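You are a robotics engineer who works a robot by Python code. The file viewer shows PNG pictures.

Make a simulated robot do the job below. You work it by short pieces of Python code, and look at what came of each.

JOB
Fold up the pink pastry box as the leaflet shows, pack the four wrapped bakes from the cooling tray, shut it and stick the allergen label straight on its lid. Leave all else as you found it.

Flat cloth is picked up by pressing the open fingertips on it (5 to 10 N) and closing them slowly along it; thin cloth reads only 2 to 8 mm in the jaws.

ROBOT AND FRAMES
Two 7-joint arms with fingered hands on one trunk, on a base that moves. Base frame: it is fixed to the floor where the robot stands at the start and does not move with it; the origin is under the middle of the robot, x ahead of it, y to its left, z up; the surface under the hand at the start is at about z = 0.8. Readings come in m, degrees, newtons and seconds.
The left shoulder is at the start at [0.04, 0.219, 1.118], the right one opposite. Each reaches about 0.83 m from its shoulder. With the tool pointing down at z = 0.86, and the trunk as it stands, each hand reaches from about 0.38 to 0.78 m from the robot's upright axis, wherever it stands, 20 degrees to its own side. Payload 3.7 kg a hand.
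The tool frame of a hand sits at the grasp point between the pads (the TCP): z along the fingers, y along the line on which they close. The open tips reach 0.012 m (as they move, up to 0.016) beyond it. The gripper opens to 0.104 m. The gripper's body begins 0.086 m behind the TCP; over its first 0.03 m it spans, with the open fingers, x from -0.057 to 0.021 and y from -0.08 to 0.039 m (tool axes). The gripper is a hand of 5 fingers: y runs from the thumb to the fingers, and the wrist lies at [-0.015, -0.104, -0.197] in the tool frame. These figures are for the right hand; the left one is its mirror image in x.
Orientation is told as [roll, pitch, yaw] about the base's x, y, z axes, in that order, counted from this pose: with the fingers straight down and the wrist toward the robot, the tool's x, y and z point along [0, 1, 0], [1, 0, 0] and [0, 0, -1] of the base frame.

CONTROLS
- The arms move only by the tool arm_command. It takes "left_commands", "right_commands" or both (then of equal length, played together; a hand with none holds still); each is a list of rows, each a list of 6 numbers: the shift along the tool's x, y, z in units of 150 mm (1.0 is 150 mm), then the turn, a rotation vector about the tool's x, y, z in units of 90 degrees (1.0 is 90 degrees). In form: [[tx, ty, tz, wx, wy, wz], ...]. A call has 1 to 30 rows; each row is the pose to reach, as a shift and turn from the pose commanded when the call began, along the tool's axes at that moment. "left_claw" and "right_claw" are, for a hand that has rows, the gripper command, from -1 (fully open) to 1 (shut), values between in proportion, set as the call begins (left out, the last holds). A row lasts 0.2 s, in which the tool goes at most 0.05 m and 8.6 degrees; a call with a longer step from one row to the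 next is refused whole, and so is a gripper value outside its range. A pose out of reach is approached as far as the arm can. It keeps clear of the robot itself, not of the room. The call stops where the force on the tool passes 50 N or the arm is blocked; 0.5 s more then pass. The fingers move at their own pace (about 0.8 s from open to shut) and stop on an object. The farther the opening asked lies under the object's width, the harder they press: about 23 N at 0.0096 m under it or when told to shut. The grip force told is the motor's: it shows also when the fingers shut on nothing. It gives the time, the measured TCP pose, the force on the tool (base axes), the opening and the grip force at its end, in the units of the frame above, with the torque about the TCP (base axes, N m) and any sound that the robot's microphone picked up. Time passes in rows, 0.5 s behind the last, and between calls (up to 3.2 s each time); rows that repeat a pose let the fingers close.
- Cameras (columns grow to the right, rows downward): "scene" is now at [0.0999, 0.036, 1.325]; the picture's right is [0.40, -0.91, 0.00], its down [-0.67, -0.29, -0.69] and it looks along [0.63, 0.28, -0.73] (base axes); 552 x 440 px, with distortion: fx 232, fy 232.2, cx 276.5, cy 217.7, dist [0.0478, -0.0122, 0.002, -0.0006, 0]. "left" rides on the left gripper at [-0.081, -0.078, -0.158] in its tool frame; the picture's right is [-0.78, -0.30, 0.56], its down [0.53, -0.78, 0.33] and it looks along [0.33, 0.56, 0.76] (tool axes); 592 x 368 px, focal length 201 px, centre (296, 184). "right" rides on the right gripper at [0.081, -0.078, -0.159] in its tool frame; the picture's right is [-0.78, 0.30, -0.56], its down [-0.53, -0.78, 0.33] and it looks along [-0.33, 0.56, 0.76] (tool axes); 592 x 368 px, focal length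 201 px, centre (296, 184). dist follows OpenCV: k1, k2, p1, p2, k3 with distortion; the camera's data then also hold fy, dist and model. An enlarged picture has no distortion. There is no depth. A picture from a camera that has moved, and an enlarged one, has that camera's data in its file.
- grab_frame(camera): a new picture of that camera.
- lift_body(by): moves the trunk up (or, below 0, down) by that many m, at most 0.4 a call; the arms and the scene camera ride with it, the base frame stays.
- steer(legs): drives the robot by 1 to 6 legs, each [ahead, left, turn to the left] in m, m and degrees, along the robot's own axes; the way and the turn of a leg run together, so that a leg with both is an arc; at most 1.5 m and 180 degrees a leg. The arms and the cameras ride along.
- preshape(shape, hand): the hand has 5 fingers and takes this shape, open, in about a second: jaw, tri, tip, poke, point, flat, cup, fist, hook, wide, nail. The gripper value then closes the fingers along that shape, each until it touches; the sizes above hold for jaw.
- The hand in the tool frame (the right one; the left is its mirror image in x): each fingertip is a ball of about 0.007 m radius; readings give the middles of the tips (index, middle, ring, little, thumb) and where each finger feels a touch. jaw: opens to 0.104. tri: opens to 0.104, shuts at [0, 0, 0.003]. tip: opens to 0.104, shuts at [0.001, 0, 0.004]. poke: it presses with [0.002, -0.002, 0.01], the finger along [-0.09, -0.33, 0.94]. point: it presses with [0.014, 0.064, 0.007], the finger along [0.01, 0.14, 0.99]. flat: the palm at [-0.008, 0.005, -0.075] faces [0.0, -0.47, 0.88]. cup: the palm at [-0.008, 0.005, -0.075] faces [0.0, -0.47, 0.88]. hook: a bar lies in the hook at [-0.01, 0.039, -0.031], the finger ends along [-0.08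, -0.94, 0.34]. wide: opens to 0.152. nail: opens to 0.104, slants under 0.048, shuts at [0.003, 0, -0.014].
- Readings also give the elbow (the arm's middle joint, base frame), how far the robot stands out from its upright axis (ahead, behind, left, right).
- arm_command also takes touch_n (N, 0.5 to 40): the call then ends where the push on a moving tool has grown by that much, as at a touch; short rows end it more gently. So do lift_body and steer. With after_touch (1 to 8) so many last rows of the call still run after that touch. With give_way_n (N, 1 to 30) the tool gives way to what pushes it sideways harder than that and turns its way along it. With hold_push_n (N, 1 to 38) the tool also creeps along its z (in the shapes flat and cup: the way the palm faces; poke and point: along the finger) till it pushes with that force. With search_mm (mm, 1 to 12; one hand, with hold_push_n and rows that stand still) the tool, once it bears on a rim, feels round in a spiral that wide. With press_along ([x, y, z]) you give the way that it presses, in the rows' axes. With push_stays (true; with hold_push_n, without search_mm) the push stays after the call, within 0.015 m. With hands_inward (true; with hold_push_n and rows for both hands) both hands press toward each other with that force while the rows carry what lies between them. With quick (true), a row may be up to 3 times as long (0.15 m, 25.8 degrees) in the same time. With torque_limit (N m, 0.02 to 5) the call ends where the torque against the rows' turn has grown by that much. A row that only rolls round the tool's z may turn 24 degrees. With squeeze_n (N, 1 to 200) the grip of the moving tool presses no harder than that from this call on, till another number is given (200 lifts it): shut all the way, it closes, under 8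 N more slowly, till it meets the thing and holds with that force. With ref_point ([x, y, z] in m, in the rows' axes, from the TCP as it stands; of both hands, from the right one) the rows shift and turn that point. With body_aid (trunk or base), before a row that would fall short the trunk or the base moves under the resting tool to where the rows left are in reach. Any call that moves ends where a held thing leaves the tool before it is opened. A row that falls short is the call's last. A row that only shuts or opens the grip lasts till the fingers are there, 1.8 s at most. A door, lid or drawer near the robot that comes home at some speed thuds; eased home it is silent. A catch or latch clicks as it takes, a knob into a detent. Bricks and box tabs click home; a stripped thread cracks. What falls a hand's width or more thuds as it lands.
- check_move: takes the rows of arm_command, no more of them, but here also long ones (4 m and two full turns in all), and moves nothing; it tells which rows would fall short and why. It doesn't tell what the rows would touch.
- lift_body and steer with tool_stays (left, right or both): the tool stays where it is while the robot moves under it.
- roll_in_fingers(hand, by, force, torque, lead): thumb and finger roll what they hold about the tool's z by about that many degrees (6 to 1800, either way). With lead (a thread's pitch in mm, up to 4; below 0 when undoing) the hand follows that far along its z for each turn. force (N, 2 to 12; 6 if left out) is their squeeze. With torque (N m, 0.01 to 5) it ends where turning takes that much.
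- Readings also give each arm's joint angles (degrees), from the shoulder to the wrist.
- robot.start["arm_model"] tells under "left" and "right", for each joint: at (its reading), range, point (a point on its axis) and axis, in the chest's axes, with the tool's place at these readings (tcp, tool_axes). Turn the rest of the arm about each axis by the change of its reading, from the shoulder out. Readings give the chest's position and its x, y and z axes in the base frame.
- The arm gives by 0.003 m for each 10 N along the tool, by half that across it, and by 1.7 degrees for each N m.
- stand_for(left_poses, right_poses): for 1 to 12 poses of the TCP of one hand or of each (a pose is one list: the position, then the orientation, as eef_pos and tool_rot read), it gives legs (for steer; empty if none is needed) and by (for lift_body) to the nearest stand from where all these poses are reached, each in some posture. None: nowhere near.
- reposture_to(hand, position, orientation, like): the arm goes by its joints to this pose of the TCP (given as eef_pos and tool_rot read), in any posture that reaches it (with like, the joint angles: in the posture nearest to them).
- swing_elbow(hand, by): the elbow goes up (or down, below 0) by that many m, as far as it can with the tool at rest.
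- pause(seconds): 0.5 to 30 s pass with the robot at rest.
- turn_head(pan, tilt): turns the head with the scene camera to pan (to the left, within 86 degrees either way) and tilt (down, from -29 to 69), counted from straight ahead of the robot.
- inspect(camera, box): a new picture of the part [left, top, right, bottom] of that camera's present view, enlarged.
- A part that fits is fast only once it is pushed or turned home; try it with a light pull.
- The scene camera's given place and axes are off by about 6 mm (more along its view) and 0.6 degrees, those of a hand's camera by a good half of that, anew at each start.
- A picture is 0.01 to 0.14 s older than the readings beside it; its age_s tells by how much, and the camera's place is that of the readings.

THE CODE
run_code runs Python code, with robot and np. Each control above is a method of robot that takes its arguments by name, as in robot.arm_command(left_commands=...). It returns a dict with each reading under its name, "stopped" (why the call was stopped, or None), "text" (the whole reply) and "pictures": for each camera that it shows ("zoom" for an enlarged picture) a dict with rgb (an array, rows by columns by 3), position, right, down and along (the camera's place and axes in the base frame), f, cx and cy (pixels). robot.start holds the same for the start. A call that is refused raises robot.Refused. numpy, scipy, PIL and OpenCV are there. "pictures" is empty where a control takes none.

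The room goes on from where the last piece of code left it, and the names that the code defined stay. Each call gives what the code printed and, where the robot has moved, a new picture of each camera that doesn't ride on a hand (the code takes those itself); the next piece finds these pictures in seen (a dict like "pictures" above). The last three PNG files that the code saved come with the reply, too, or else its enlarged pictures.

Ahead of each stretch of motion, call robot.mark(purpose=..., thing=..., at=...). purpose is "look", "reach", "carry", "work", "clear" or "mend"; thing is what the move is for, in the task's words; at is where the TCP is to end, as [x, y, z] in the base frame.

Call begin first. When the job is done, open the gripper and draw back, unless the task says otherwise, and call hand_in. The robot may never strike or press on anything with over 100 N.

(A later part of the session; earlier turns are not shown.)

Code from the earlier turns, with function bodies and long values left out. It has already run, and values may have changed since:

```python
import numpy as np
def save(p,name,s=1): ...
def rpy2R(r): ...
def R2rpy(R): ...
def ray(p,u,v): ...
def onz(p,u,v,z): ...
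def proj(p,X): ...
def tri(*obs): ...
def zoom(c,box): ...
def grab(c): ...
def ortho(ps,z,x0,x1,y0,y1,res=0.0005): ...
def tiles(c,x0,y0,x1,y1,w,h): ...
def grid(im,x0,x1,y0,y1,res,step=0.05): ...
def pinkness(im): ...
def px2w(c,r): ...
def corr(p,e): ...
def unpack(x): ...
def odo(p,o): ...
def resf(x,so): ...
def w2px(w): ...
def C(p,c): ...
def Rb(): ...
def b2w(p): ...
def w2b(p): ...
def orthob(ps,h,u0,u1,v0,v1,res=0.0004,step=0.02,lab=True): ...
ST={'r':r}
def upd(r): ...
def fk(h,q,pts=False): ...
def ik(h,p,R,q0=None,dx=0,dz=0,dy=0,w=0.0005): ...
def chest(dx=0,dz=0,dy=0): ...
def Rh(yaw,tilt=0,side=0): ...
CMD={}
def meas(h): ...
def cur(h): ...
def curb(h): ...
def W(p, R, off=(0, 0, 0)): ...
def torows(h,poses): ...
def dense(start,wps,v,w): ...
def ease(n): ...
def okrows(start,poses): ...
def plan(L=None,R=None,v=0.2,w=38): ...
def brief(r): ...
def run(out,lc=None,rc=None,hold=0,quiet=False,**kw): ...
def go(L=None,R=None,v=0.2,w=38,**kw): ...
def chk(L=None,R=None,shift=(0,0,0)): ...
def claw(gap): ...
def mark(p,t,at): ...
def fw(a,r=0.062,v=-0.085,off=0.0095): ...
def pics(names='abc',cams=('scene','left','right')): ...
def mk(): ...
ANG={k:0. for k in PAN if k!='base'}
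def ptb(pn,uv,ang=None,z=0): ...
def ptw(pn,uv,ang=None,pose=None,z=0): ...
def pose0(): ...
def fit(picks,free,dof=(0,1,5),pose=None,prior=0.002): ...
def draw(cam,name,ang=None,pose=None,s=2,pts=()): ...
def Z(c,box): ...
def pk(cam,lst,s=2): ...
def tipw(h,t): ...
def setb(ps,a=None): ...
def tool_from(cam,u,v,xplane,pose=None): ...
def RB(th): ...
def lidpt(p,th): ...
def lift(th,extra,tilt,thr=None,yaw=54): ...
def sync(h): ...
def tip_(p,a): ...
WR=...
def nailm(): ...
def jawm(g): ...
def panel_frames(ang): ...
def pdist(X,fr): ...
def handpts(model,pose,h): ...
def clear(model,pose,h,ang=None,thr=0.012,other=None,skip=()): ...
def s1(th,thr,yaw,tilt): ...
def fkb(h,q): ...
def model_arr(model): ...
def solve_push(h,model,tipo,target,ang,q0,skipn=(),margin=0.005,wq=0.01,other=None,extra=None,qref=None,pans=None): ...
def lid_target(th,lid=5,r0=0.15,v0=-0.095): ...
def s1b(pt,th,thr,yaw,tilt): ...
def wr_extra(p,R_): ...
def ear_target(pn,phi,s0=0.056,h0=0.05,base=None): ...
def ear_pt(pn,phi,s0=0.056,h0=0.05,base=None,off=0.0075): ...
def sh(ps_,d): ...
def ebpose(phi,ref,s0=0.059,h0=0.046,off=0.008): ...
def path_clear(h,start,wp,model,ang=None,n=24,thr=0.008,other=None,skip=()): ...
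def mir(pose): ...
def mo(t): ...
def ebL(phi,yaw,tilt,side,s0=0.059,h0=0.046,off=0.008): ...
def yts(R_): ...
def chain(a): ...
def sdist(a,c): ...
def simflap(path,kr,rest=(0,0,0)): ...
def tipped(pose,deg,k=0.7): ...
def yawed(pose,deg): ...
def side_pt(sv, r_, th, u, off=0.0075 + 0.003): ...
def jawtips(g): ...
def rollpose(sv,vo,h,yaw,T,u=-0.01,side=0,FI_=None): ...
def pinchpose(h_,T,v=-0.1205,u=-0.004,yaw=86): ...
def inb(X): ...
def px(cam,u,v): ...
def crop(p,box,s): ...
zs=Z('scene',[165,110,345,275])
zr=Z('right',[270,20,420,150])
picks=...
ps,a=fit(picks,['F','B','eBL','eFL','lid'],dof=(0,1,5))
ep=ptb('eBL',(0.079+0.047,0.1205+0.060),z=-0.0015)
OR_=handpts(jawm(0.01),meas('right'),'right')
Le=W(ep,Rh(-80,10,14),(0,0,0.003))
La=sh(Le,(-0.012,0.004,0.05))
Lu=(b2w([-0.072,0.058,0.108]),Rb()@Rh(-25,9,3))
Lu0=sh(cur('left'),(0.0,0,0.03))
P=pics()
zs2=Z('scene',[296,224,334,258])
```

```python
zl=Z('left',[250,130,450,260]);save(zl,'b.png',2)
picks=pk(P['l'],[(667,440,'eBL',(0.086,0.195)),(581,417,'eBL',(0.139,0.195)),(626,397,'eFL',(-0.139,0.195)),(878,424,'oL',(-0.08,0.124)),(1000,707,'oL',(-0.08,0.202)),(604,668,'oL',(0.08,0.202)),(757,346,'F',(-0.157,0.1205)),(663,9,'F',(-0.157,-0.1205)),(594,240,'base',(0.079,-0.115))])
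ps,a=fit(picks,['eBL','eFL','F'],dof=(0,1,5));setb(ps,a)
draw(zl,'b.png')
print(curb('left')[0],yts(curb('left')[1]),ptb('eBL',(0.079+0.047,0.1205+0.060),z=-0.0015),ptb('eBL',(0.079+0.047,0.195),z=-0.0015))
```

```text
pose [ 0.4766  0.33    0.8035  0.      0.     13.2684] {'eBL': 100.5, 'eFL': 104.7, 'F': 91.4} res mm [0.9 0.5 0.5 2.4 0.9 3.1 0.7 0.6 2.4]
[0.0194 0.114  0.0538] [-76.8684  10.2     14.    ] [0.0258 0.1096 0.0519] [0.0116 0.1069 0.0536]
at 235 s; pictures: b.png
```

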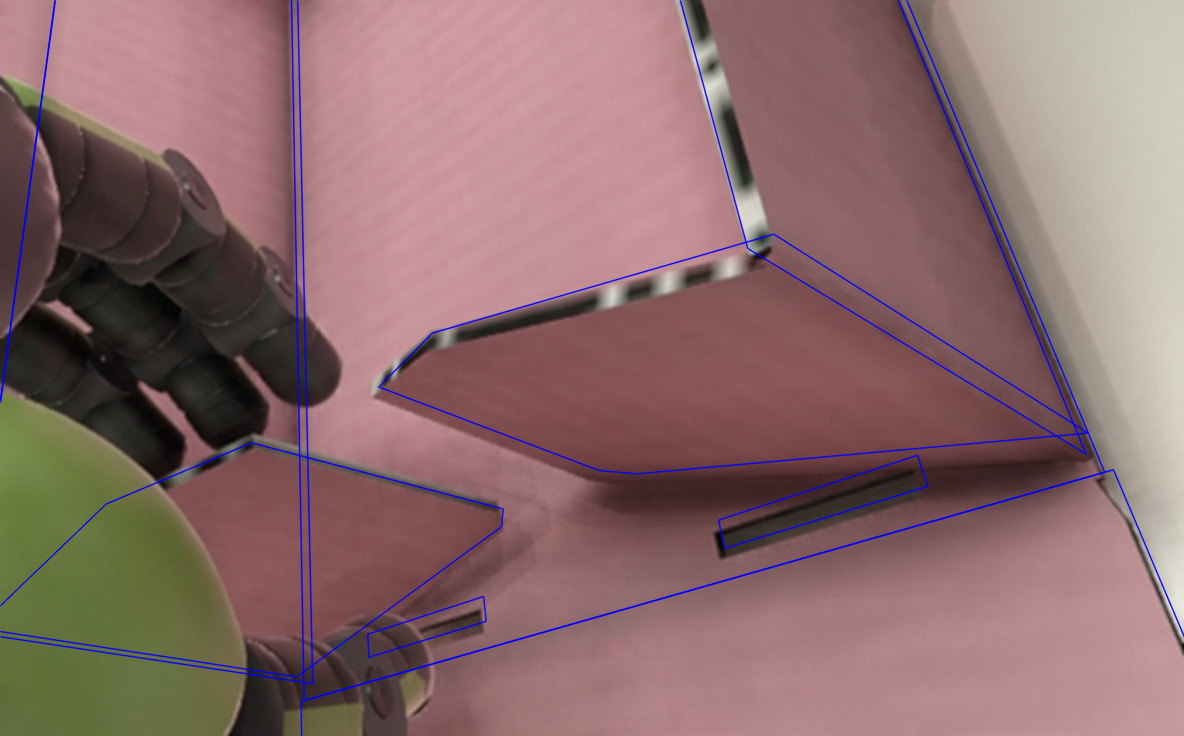

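```python
sync('left')
Le=(b2w([0.026,0.111,0.053]),cur('left')[1])
mark('mend','left back ear (to stand the back wall upright)',Le[0])
r=run({'left':[Le]*4},lc=1,squeeze_n=20)
sync('left');c0=cur('left');print(w2b(c0[0]))
rows=[sh(c0,(-min(0.006,d*0.5),0,-d)) for d in (0.003,0.006,0.009,0.012,0.015,0.015,0.015)]
r=run({'left':rows},touch_n=18)
P=pics()
zs2=Z('scene',[296,224,334,258]);save(zs2,'a.png',2)
```

```text
t=236.2 stopped=None
 l p=[0.0251 0.1142 0.0517] rpy=[ 13.9 -10.2 -76.9] F=[0.  0.  0.4] gap=0.0006 gf=0.0 q=[ 44  49 -59 107  68 -44 -28]
 r p=[ 0.0009 -0.1263  0.0106] rpy=[-0.3 -4.2 90.5] F=[ 0.5 -0.7 11.6] gap=0.0152 gf=23.5 q=[ 45  31 -46  76  88 -79 -70]
 # left_mean force: [0.24, -0.25, -0.08]
 # left_touch: [-, [0.0115, 0.0014, 0.0039], -, [0.0421, 0.0082, -0.0111], [-0.0007, -0.0053, 0.005]]
 # right_mean force: [-0.06, -1.83, 11.59]
 # right_touch: [[0.007, 0.0118, 0.0035], [-0.0101, 0.0119, 0.0016], [-0.0285, 0.0117, -0.0018], [-0.0423, 0.0134, -0.0131], [0.0007, 0.0035, 0.0018]]
 # left joints allow a turn about the tool's z of: [180.0, -140.0]
[0.0258 0.1109 0.0528]
t=237.9 stopped=None
 l p=[0.02   0.1099 0.0432] rpy=[ 14.7 -10.4 -77.4] F=[ 2.3 -2.6  9.1] gap=0.0000 gf=20.0 q=[ 43  49 -60 107  67 -42 -28]
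 r p=[ 0.0009 -0.1262  0.0105] rpy=[-0.3 -4.2 90.5] F=[-0.4 -1.1 10.9] gap=0.0152 gf=22.7 q=[ 46  30 -46  76  88 -79 -70]
 # left_mean force: [1.54, -2.24, 9.43]
 # left_touch: [[-0.0065, -0.0004, 0.0026], [0.0109, 0.0007, 0.0046], [0.0287, 0.0038, 0.0005], -, [0.0007, -0.0034, 0.0039]]
 # right_mean force: [1.02, -0.4, 11.2]
 # right_touch: [[0.0073, 0.0116, 0.0032], [-0.0095, 0.0118, 0.0017], [-0.0273, 0.0129, -0.0018], [-0.048, 0.017, -0.0665], [0.0008, 0.0032, 0.001]]
 # left joints allow a turn about the tool's z of: [190.0, -140.0]
at 238 s; pictures: scene, b.png, c.png, a.png
```

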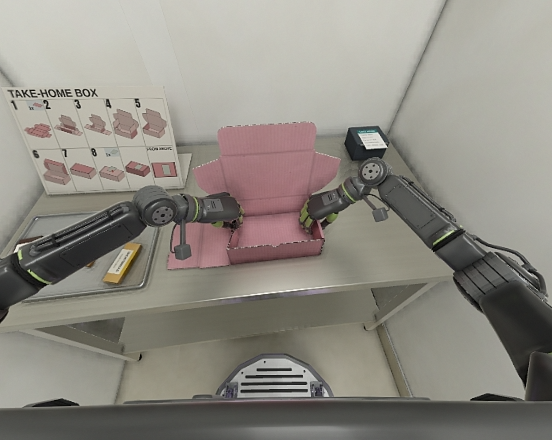

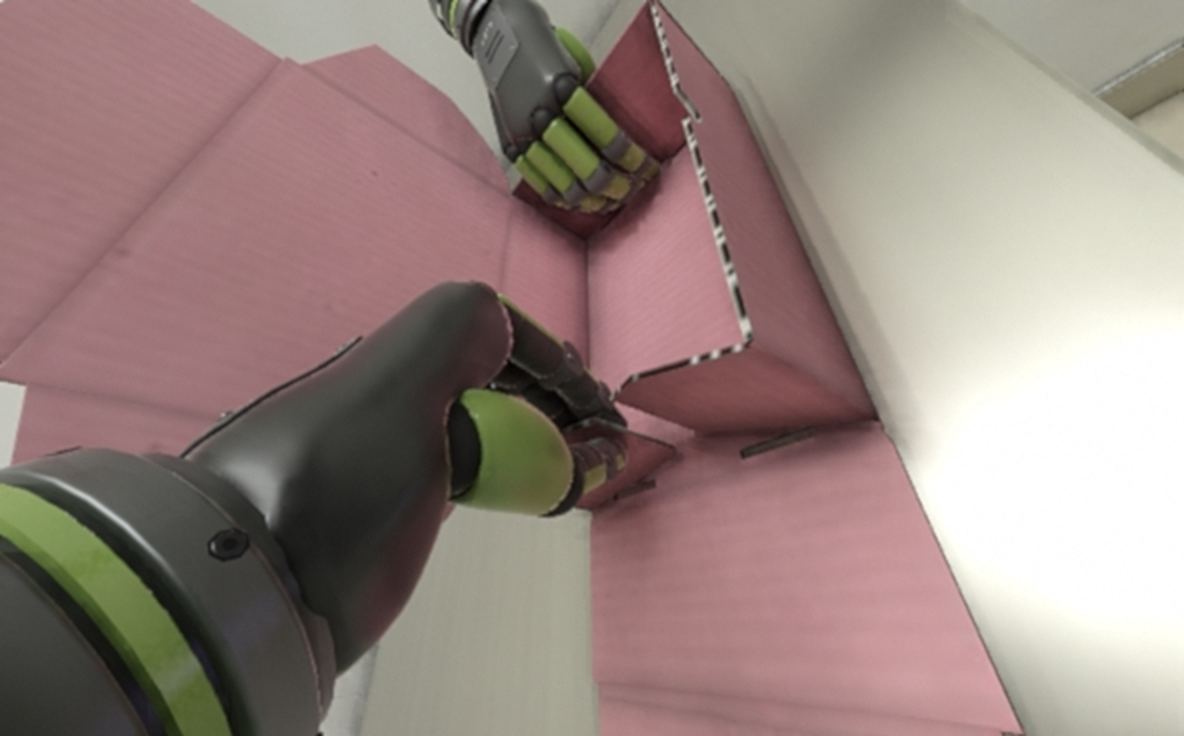

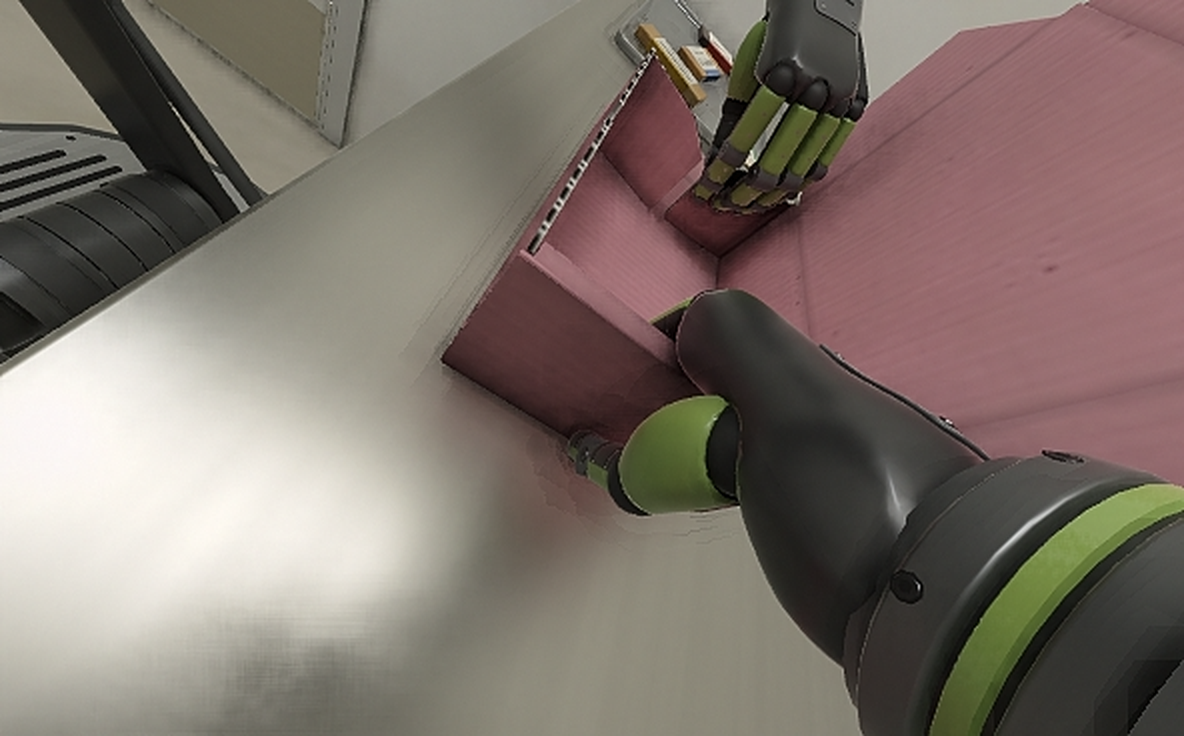

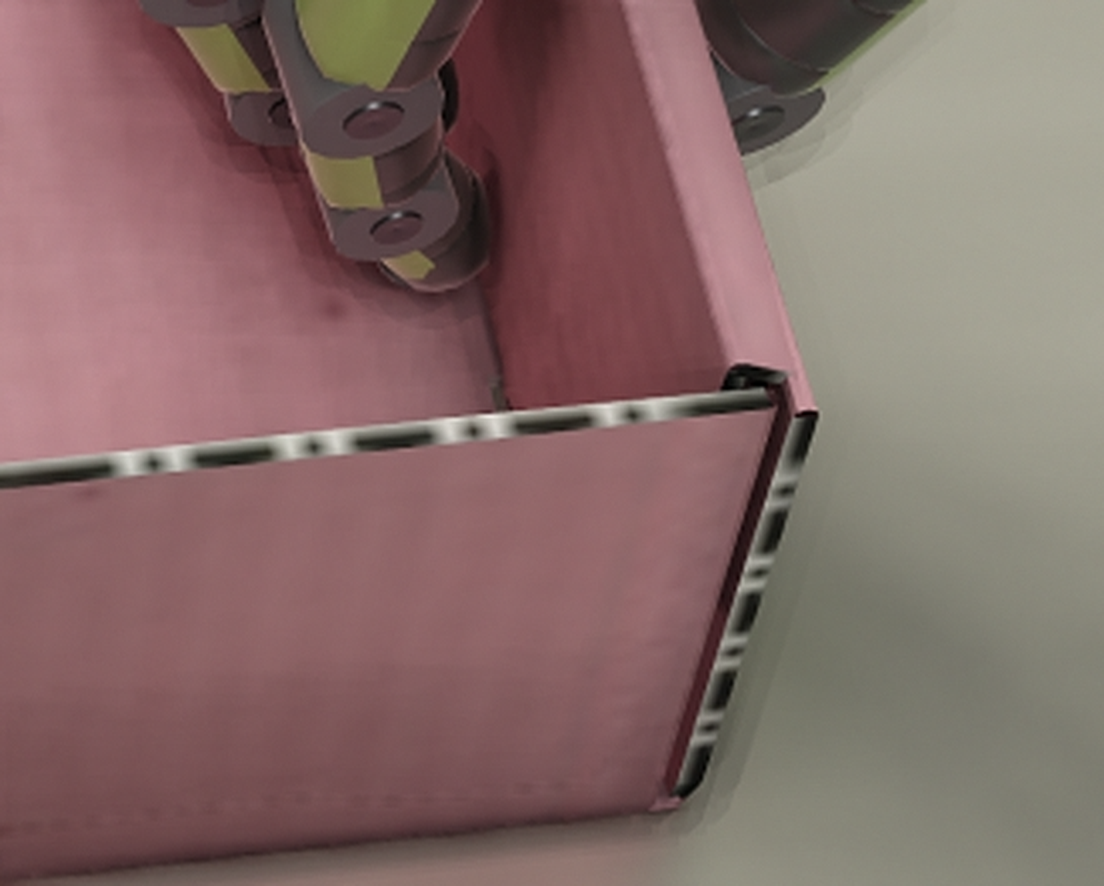

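```python
sync('right');c0=cur('right');print(w2b(c0[0]))
mark('work','inner right wall of the box (let the tabs drop in)',c0[0])
r=run({'right':[sh(c0,(0,0,0.002))]*4},rc=1,squeeze_n=6)
print(ST['r']['right_fingertips'])
zs2=Z('scene',[296,224,334,258]);save(zs2,'a.png',2)
zl=Z('left',[240,0,370,130]);save(zl,'b.png',2)
```

```text
[-0.0012 -0.126   0.0041]
t=239.2 stopped=None
 l p=[0.0199 0.1097 0.043 ] rpy=[ 14.6 -10.4 -77.3] F=[ 0.5 -3.2  9.3] gap=0.0000 gf=19.9 q=[ 43  49 -60 107  67 -42 -28]
 r p=[-0.0002 -0.1261  0.0103] rpy=[-0.5 -4.2 90.4] F=[ 2.3 -0.   7.4] gap=0.0139 gf=6.5 q=[ 45  31 -46  77  88 -79 -70]
 # left_mean force: [1.15, -2.39, 9.41]
 # left_touch: [[-0.0072, 0.0002, 0.0032], [0.0119, 0.0012, 0.0036], [0.0287, 0.0029, -0.0003], -, [0.0005, -0.0032, 0.004]]
 # right_mean force: [1.9, -0.4, 7.41]
 # right_touch: [[0.0079, 0.0149, 0.0064], -, [-0.0269, 0.0122, -0.0009], [-0.0477, 0.0169, -0.0671], [-0.0004, 0.0028, 0.0018]]
 # right joints allow a turn about the tool's z of: [160.0, -120.0]
[[0.006, 0.0164, 0.0029], [-0.0104, 0.0212, 0.0032], [-0.0267, 0.0175, -0.0009], [-0.043, 0.0202, -0.012], [0.0001, -0.0028, 0.0015]]
at 239 s; pictures: scene, a.png, b.png
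```

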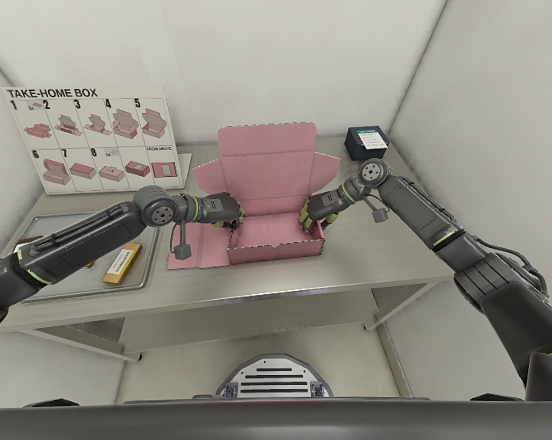

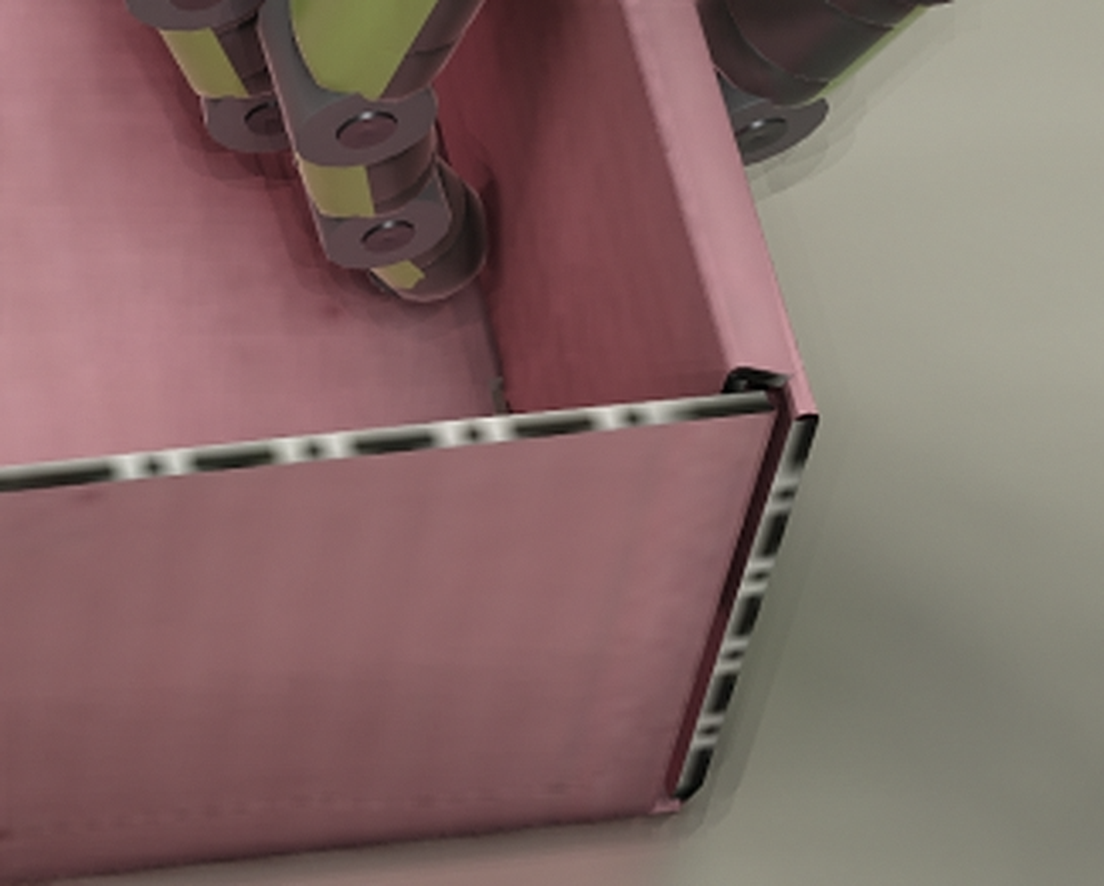

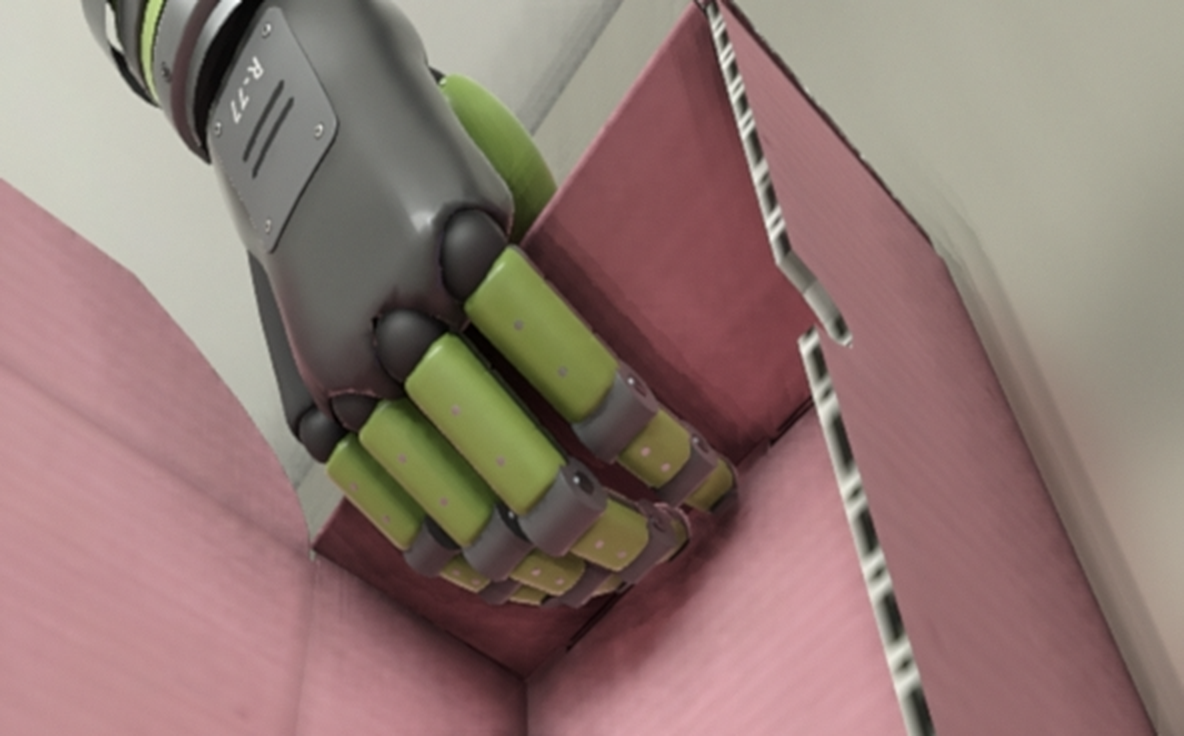

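```python
zl=Z('left',[322,62,358,92]);save(zl,'a.png',2)
zl=Z('left',[288,98,324,126]);save(zl,'b.png',2)
zr=Z('right',[245,105,300,150]);save(zr,'c.png',2)
```

```text
at 239 s; pictures: a.png, b.png, c.png
```

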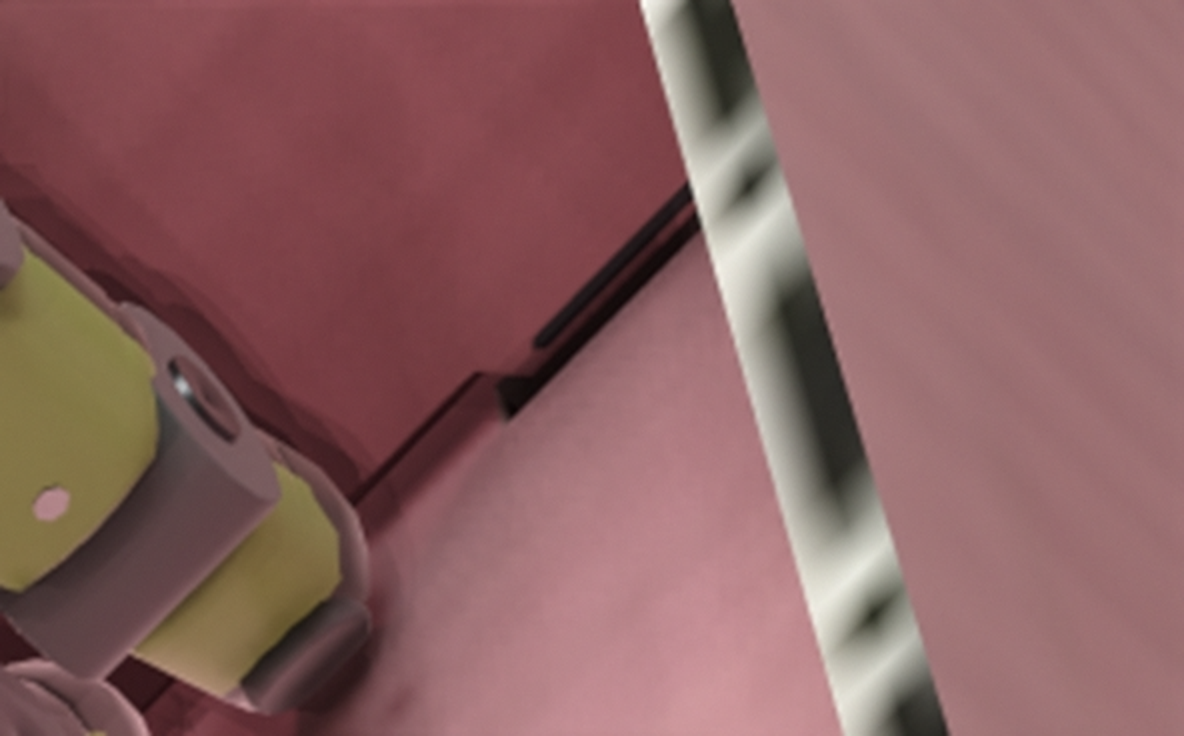

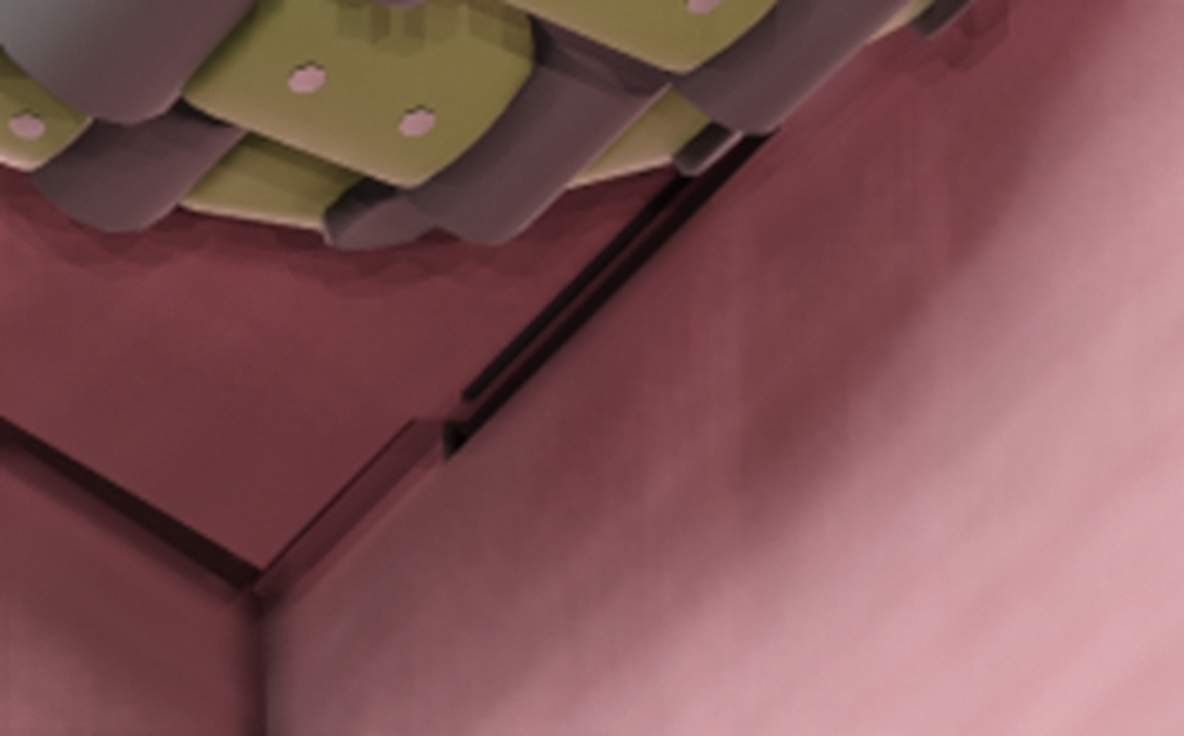

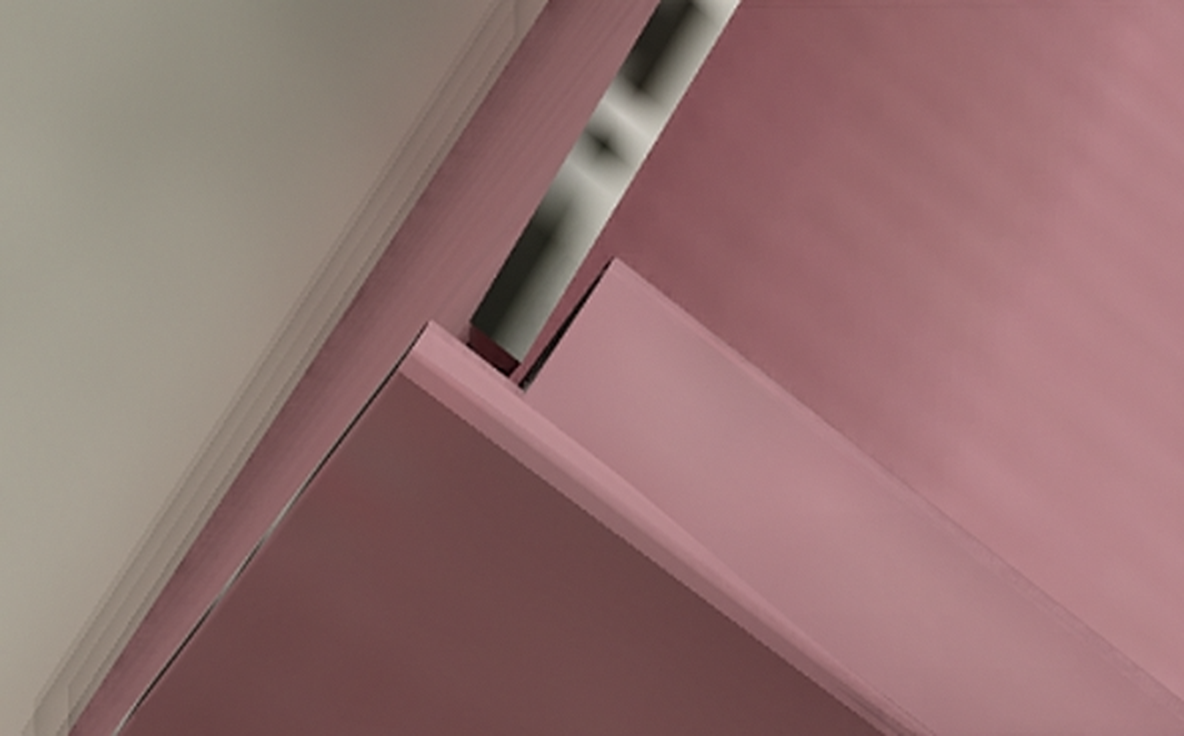

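```python
sync('right');c0=cur('right');pb,Rm=curb('right');print(w2b(c0[0]),pb,yts(Rm))
fp=np.array([0,0.0125,0.003]);f0=pb+Rm@fp;print(f0)
y0=yts(Rm)[0]
rows=[W([f0[0],f0[1],f0[2]+dh],Rh(y0,T),fp) for T,dh in [(6,-0.003),(8,-0.003),(10,-0.005),(10,-0.008),(10,-0.011),(10,-0.014),(10,-0.016),(10,-0.016),(10,-0.016)]]
mark('work','spine of the right wall (press till the tabs click)',meas('right')[0])
r=run({'right':rows},rc=1,squeeze_n=10)
print(ST['r']['right_fingertips'],r['right_wrist_torque'])
zs2=Z('scene',[296,224,334,258]);save(zs2,'a.png',2)
zl=Z('left',[322,62,358,92]);save(zl,'b.png',2)
P['s']=C(grab('scene'),'scene')
```

```text
[-0.0006 -0.1255  0.0061] [-0.0002 -0.1261  0.0103] [90.4316  4.2    -0.5   ]
[-0.0003 -0.1134  0.0082]
t=241.1 stopped=None
 l p=[0.0199 0.1086 0.0434] rpy=[ 14.6 -10.4 -77.4] F=[ 3.  -3.6  7.8] gap=0.0000 gf=19.8 q=[ 43  49 -60 107  67 -42 -28]
 r p=[ 0.0012 -0.1233  0.0079] rpy=[-0.8 -8.3 91.8] F=[-0.9  0.7 26. ] gap=0.0154 gf=10.5 q=[ 44  30 -44  73  92 -79 -75]
 # left_mean force: [4.02, -3.08, 7.84]
 # left_touch: [[-0.0064, 0.0, 0.0032], [0.0131, 0.0015, 0.0042], [0.0284, 0.0031, -0.0004], [0.043, 0.0053, -0.0127], [0.0006, -0.003, 0.0041]]
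 # right_mean force: [-1.61, 0.29, 26.1]
 # right_touch: [[0.0059, 0.0128, 0.0032], -, -, [-0.048, 0.0183, -0.0672], [0.0019, -0.0012, 0.0058]]
 # right joints allow a turn about the tool's z of: [160.0, -110.0]
[[0.0056, 0.0157, 0.0029], [-0.0109, 0.0201, 0.0023], [-0.027, 0.0173, -0.0014], [-0.0435, 0.0241, -0.0115], [0.0007, -0.0043, 0.002]] [-0.99, -0.51, 0.7]
at 241 s; pictures: scene, a.png, b.png
```

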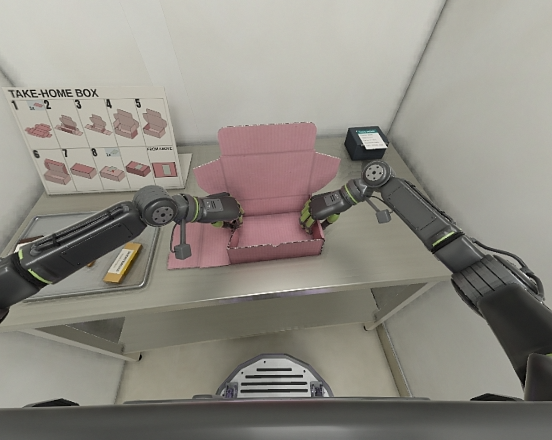

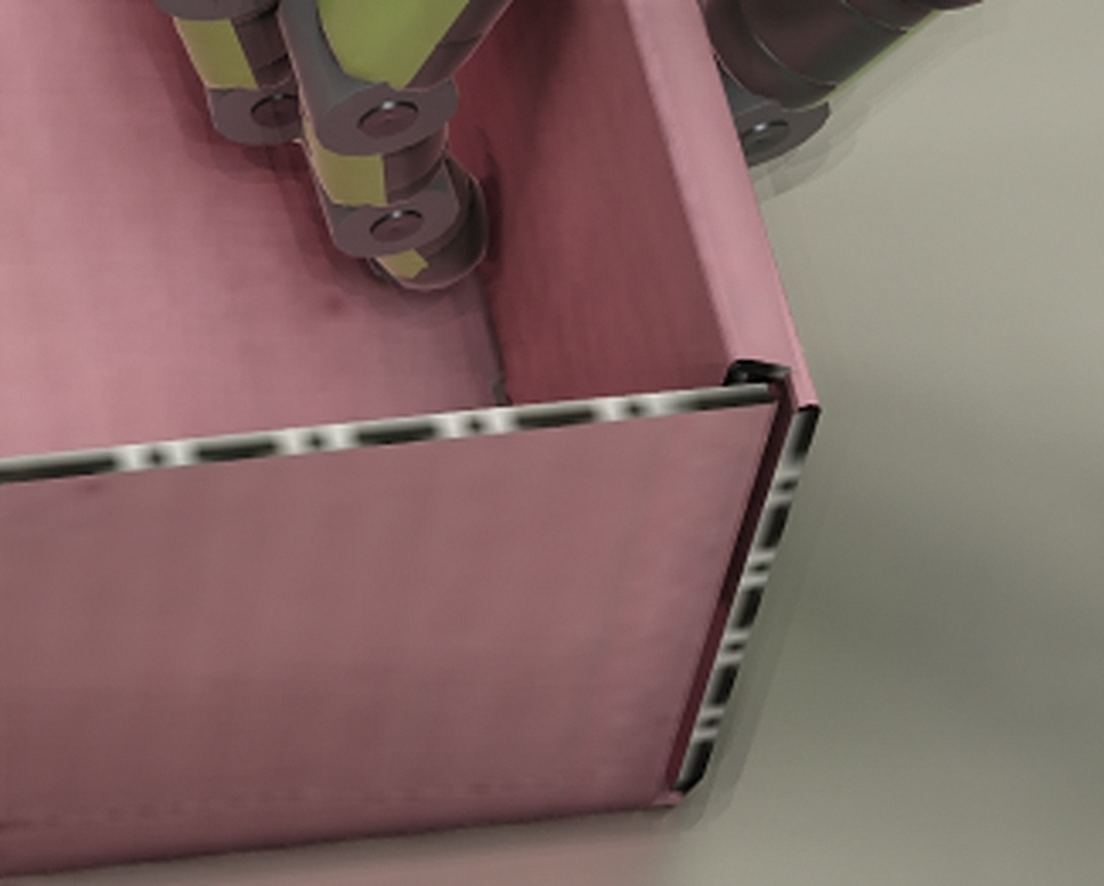

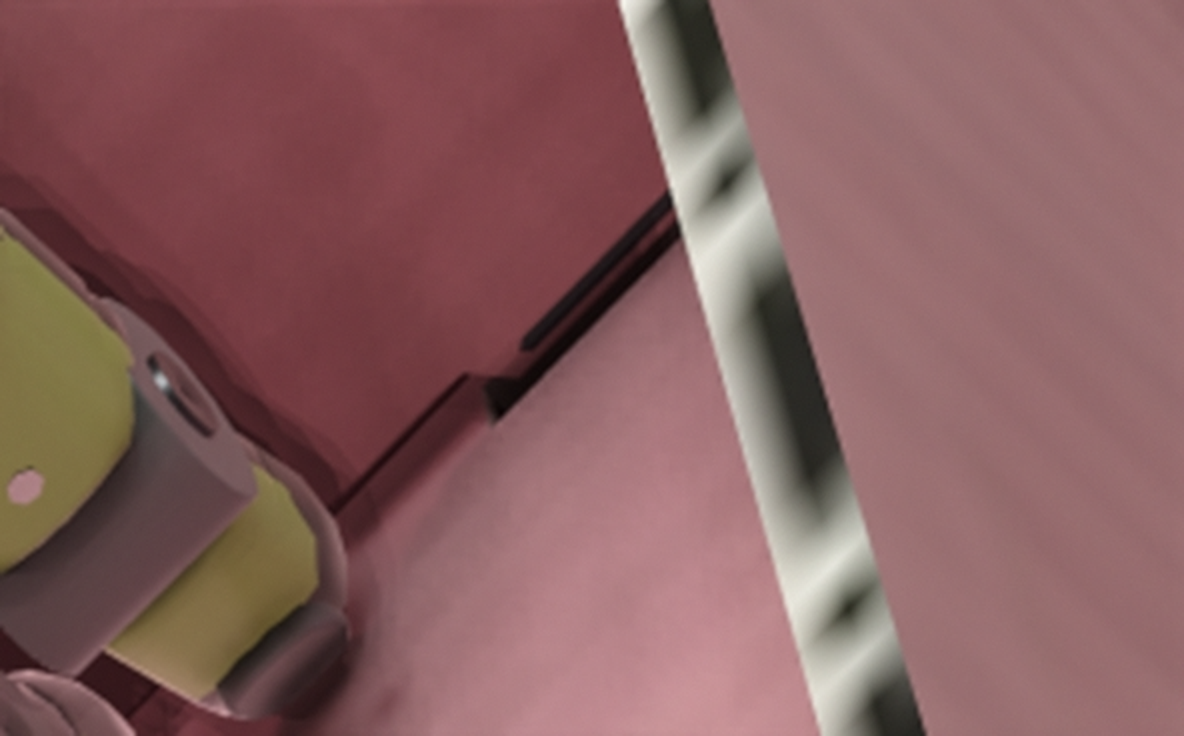

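```python
POK=np.array([0.002,-0.002,0.01])
def pokem(): return WR+[('ixD',(0.0026,0.0,0.0034),(0.006,0.013,-0.033),.008),('ixP',(0.006,0.013,-0.033),(0.006,0.033,-0.076),.009),('curl',(-0.011,0.02,-0.045),(-0.043,0.02,-0.05),0.02),('thenar',(0.002,-0.03,-0.05),(0.002,-0.03,-0.085),0.02)]
sync('right');sync('left')
Rrel=W([f0[0]+0.001,f0[1],f0[2]-0.004],Rh(y0,4),fp)
OR_=handpts(jawm(0.018),W([f0[0]+0.001,f0[1],f0[2]],Rh(y0,4),fp),'right')
q,e,ea,PjR=ik('right',*meas('right'));print(w2b(PjR[3]),w2b(PjR[5]))
sp=np.array([-0.052,-0.1175,0.083])
for y,T in [(-10,22),(-25,22),(-40,22),(0,28)]:
    p=W(sp,Rh(y,T),mo(POK));q,e,ea,Pj=ik('left',*p,q0=[30,20,-60,120,10,-90,50])
    X,rad,nm=handpts(pokem(),p,'left');A_,B_=w2b(PjR[3]),w2b(PjR[5])
    dmin=min(np.linalg.norm(X-(A_+s*(B_-A_)),axis=1).__sub__(rad).min() for s in np.linspace(0,1,12))-0.05
    print((y,T),q.round(),round(e,4),clear(pokem(),p,'left',other=OR_),'forearm',round(dmin,3),w2b(Pj[3]).round(2))
```

```text
[-0.2629 -0.3403  0.184 ] [ 0.0178 -0.2548  0.1881]
(-10, 22) [ 37.  -3. -72. 104. -21. -97.  65.] 0.0 {'ixD/eFR': 8, 'ixD/oR': 5, 'ixD/sR': 1, 'ixD/iR': 1, 'ixD/other': 23, 'ixP/other': 29, 'curl/other': 25} forearm 0.074 [-0.22  0.2   0.13]
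(-25, 22) [ 36.   4. -69. 110. -12. -84.  55.] 0.0 {'ixD/eFR': 8, 'ixD/oR': 5, 'ixD/sR': 1, 'ixD/iR': 1, 'ixD/other': 23, 'curl/other': 23} forearm 0.088 [-0.21  0.24  0.12]
(-40, 22) [ 37.  11. -66. 112.   2. -70.  44.] 0.0 {'ixD/eFR': 8, 'ixD/oR': 5, 'ixD/sR': 1, 'ixD/iR': 1, 'ixD/other': 23, 'curl/other': 20} forearm 0.09 [-0.21  0.28  0.13]
(0, 28) [  37.   -7.  -77.   99.  -31. -103.   73.] 0.0 {'ixD/eFR': 8, 'ixD/oR': 5, 'ixD/sR': 1, 'ixD/iR': 1, 'ixD/other': 23} forearm 0.047 [-0.22  0.18  0.13]
at 241 s; pictures: scene
```

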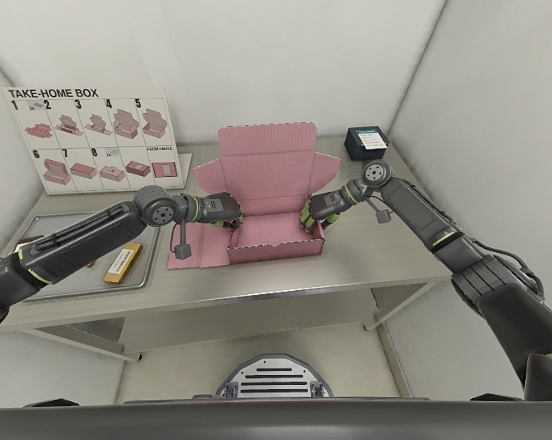

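```python
Lsp=W(sp,Rh(-28,22),mo(POK))
Lab=sh(Lsp,(0,0,0.012))
mark('mend','spine of the right wall (press till the tabs click)',Lab[0])
r=run({'right':[W([f0[0]+0.001,f0[1],f0[2]-0.010],Rh(y0,7),fp),Rrel]},rc=1,squeeze_n=14,quiet=True)
sync('left');c0=cur('left');pm=meas('left')
r=run({'left':[(pm[0],c0[1])]},lc=claw(0.036),quiet=True)
sync('left')
Lup1=sh(cur('left'),(-0.008,0,0.05))
Lmid=W([-0.035,0.06,0.125],Rh(-58,16,7))
r=go(L=[Lup1,Lmid],v=0.15,quiet=True)
r=upd(robot.preshape(shape='poke',hand='left'));CMD.pop('left',None)
sync('left')
wp=[sh(Lsp,(-0.012,0.035,0.04)),Lab]
path_clear('left',cur('left'),wp,pokem(),other=OR_,thr=0.008)
r=go(L=wp,v=0.15)
print(r['left_fingertips'])
P=pics()
zs2=Z('scene',[280,195,345,262]);save(zs2,'a.png',2)
```

```text
0.96 [-0.056 -0.109  0.112] {'ixD/other': 27}
 1.00 [-0.053 -0.115  0.105] {'ixD/other': 23, 'curl/other': 30}
t=249.1 stopped=None
 l p=[-0.0527 -0.1157  0.104 ] rpy=[  0.2 -21.8 -28.1] F=[-0.5 -0.3  0.8] gap=0.0000 gf=0.2 q=[ 36   4 -67 113  -9 -84  51]
 r p=[ 0.0006 -0.1261  0.0076] rpy=[ 1.1 -5.6 89.3] F=[0.7 1.1 3.9] gap=0.0107 gf=14.4 q=[ 45  30 -46  76  89 -79 -69]
 # right_touch: [[0.0061, 0.0138, 0.0039], [-0.0114, 0.0127, 0.0016], [-0.0265, 0.0127, -0.0011], [-0.0482, 0.0167, -0.0682], [0.0001, 0.0028, 0.0025]]
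 # left joints allow a turn about the tool's z of: [250.0, -30.0]
[[-0.0032, 0.0014, 0.0033], [0.0087, -0.0034, -0.0473], [0.0255, -0.0069, -0.0555], [0.0372, -0.0076, -0.0623], [-0.0057, -0.003, -0.0408]]
at 249 s; pictures: scene, b.png, c.png, a.png
```

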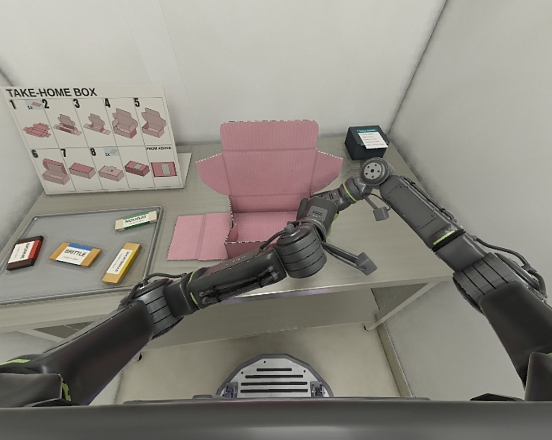

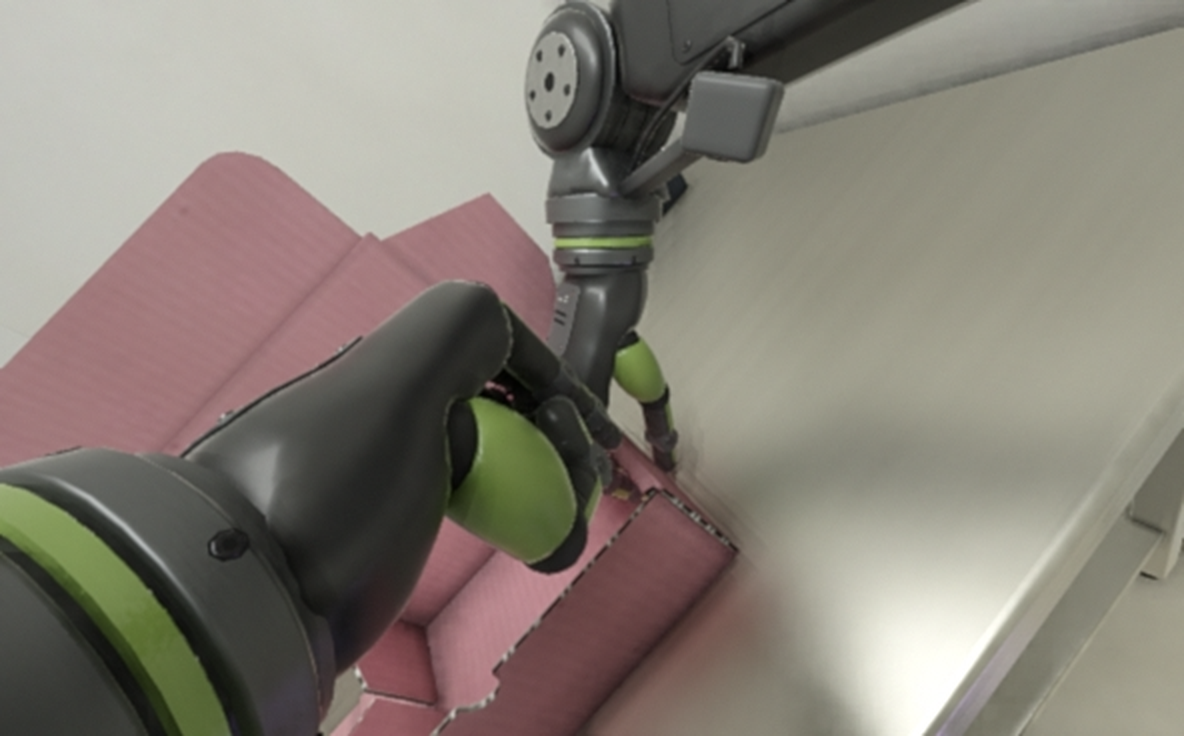

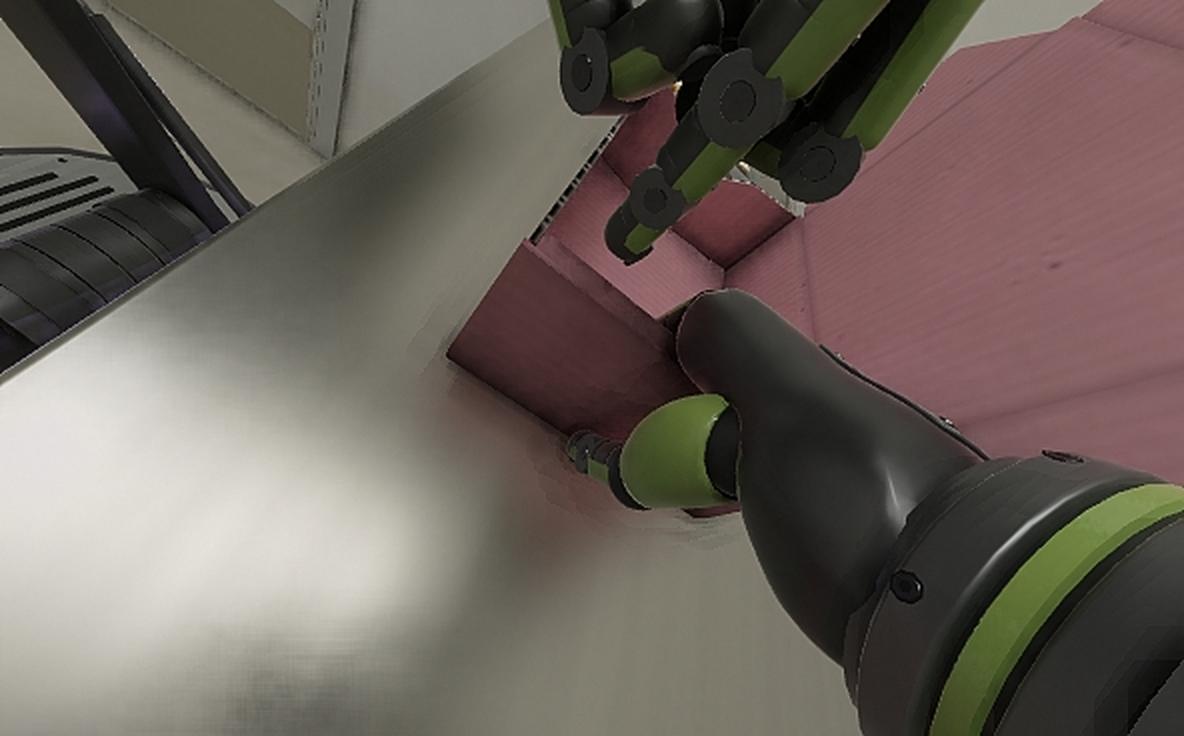

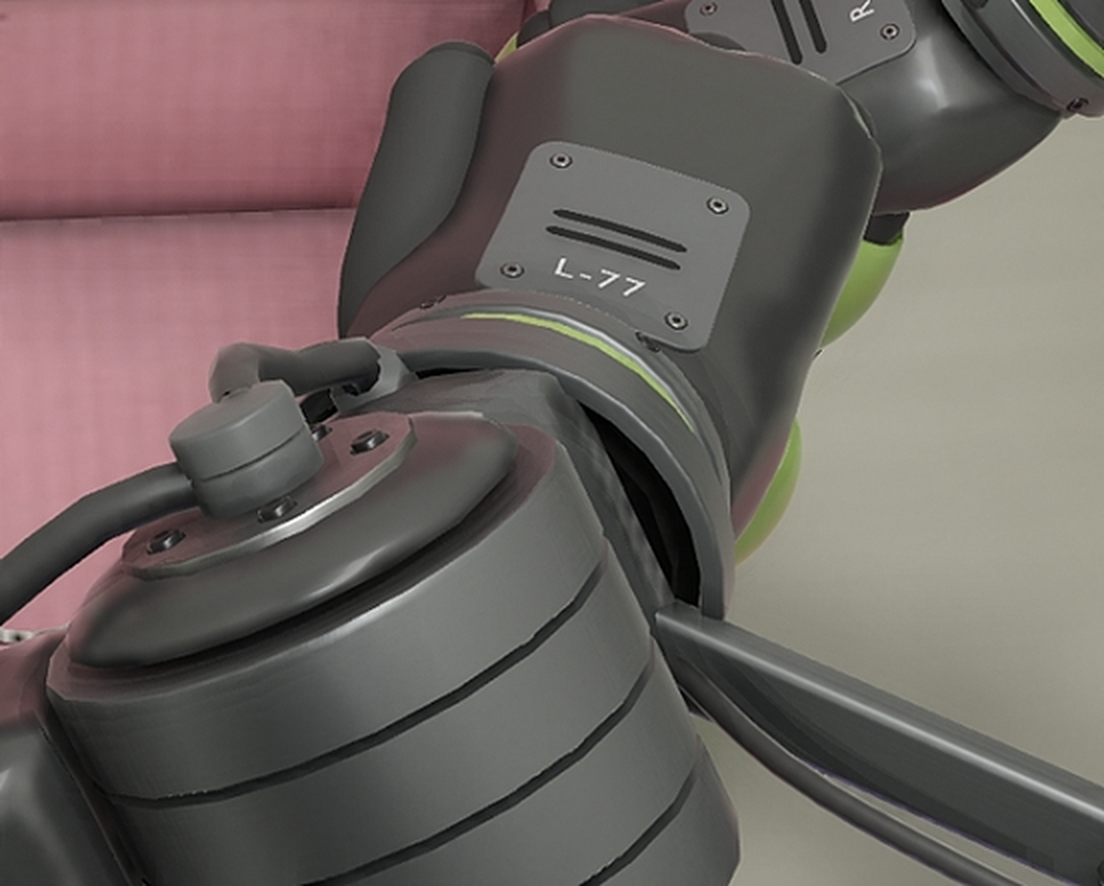

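```python
zl=Z('left',[280,195,380,285]);save(zl,'b.png',2)
zr=Z('right',[245,95,345,175]);save(zr,'c.png',2)
```

```text
at 249 s; pictures: b.png, c.png
```

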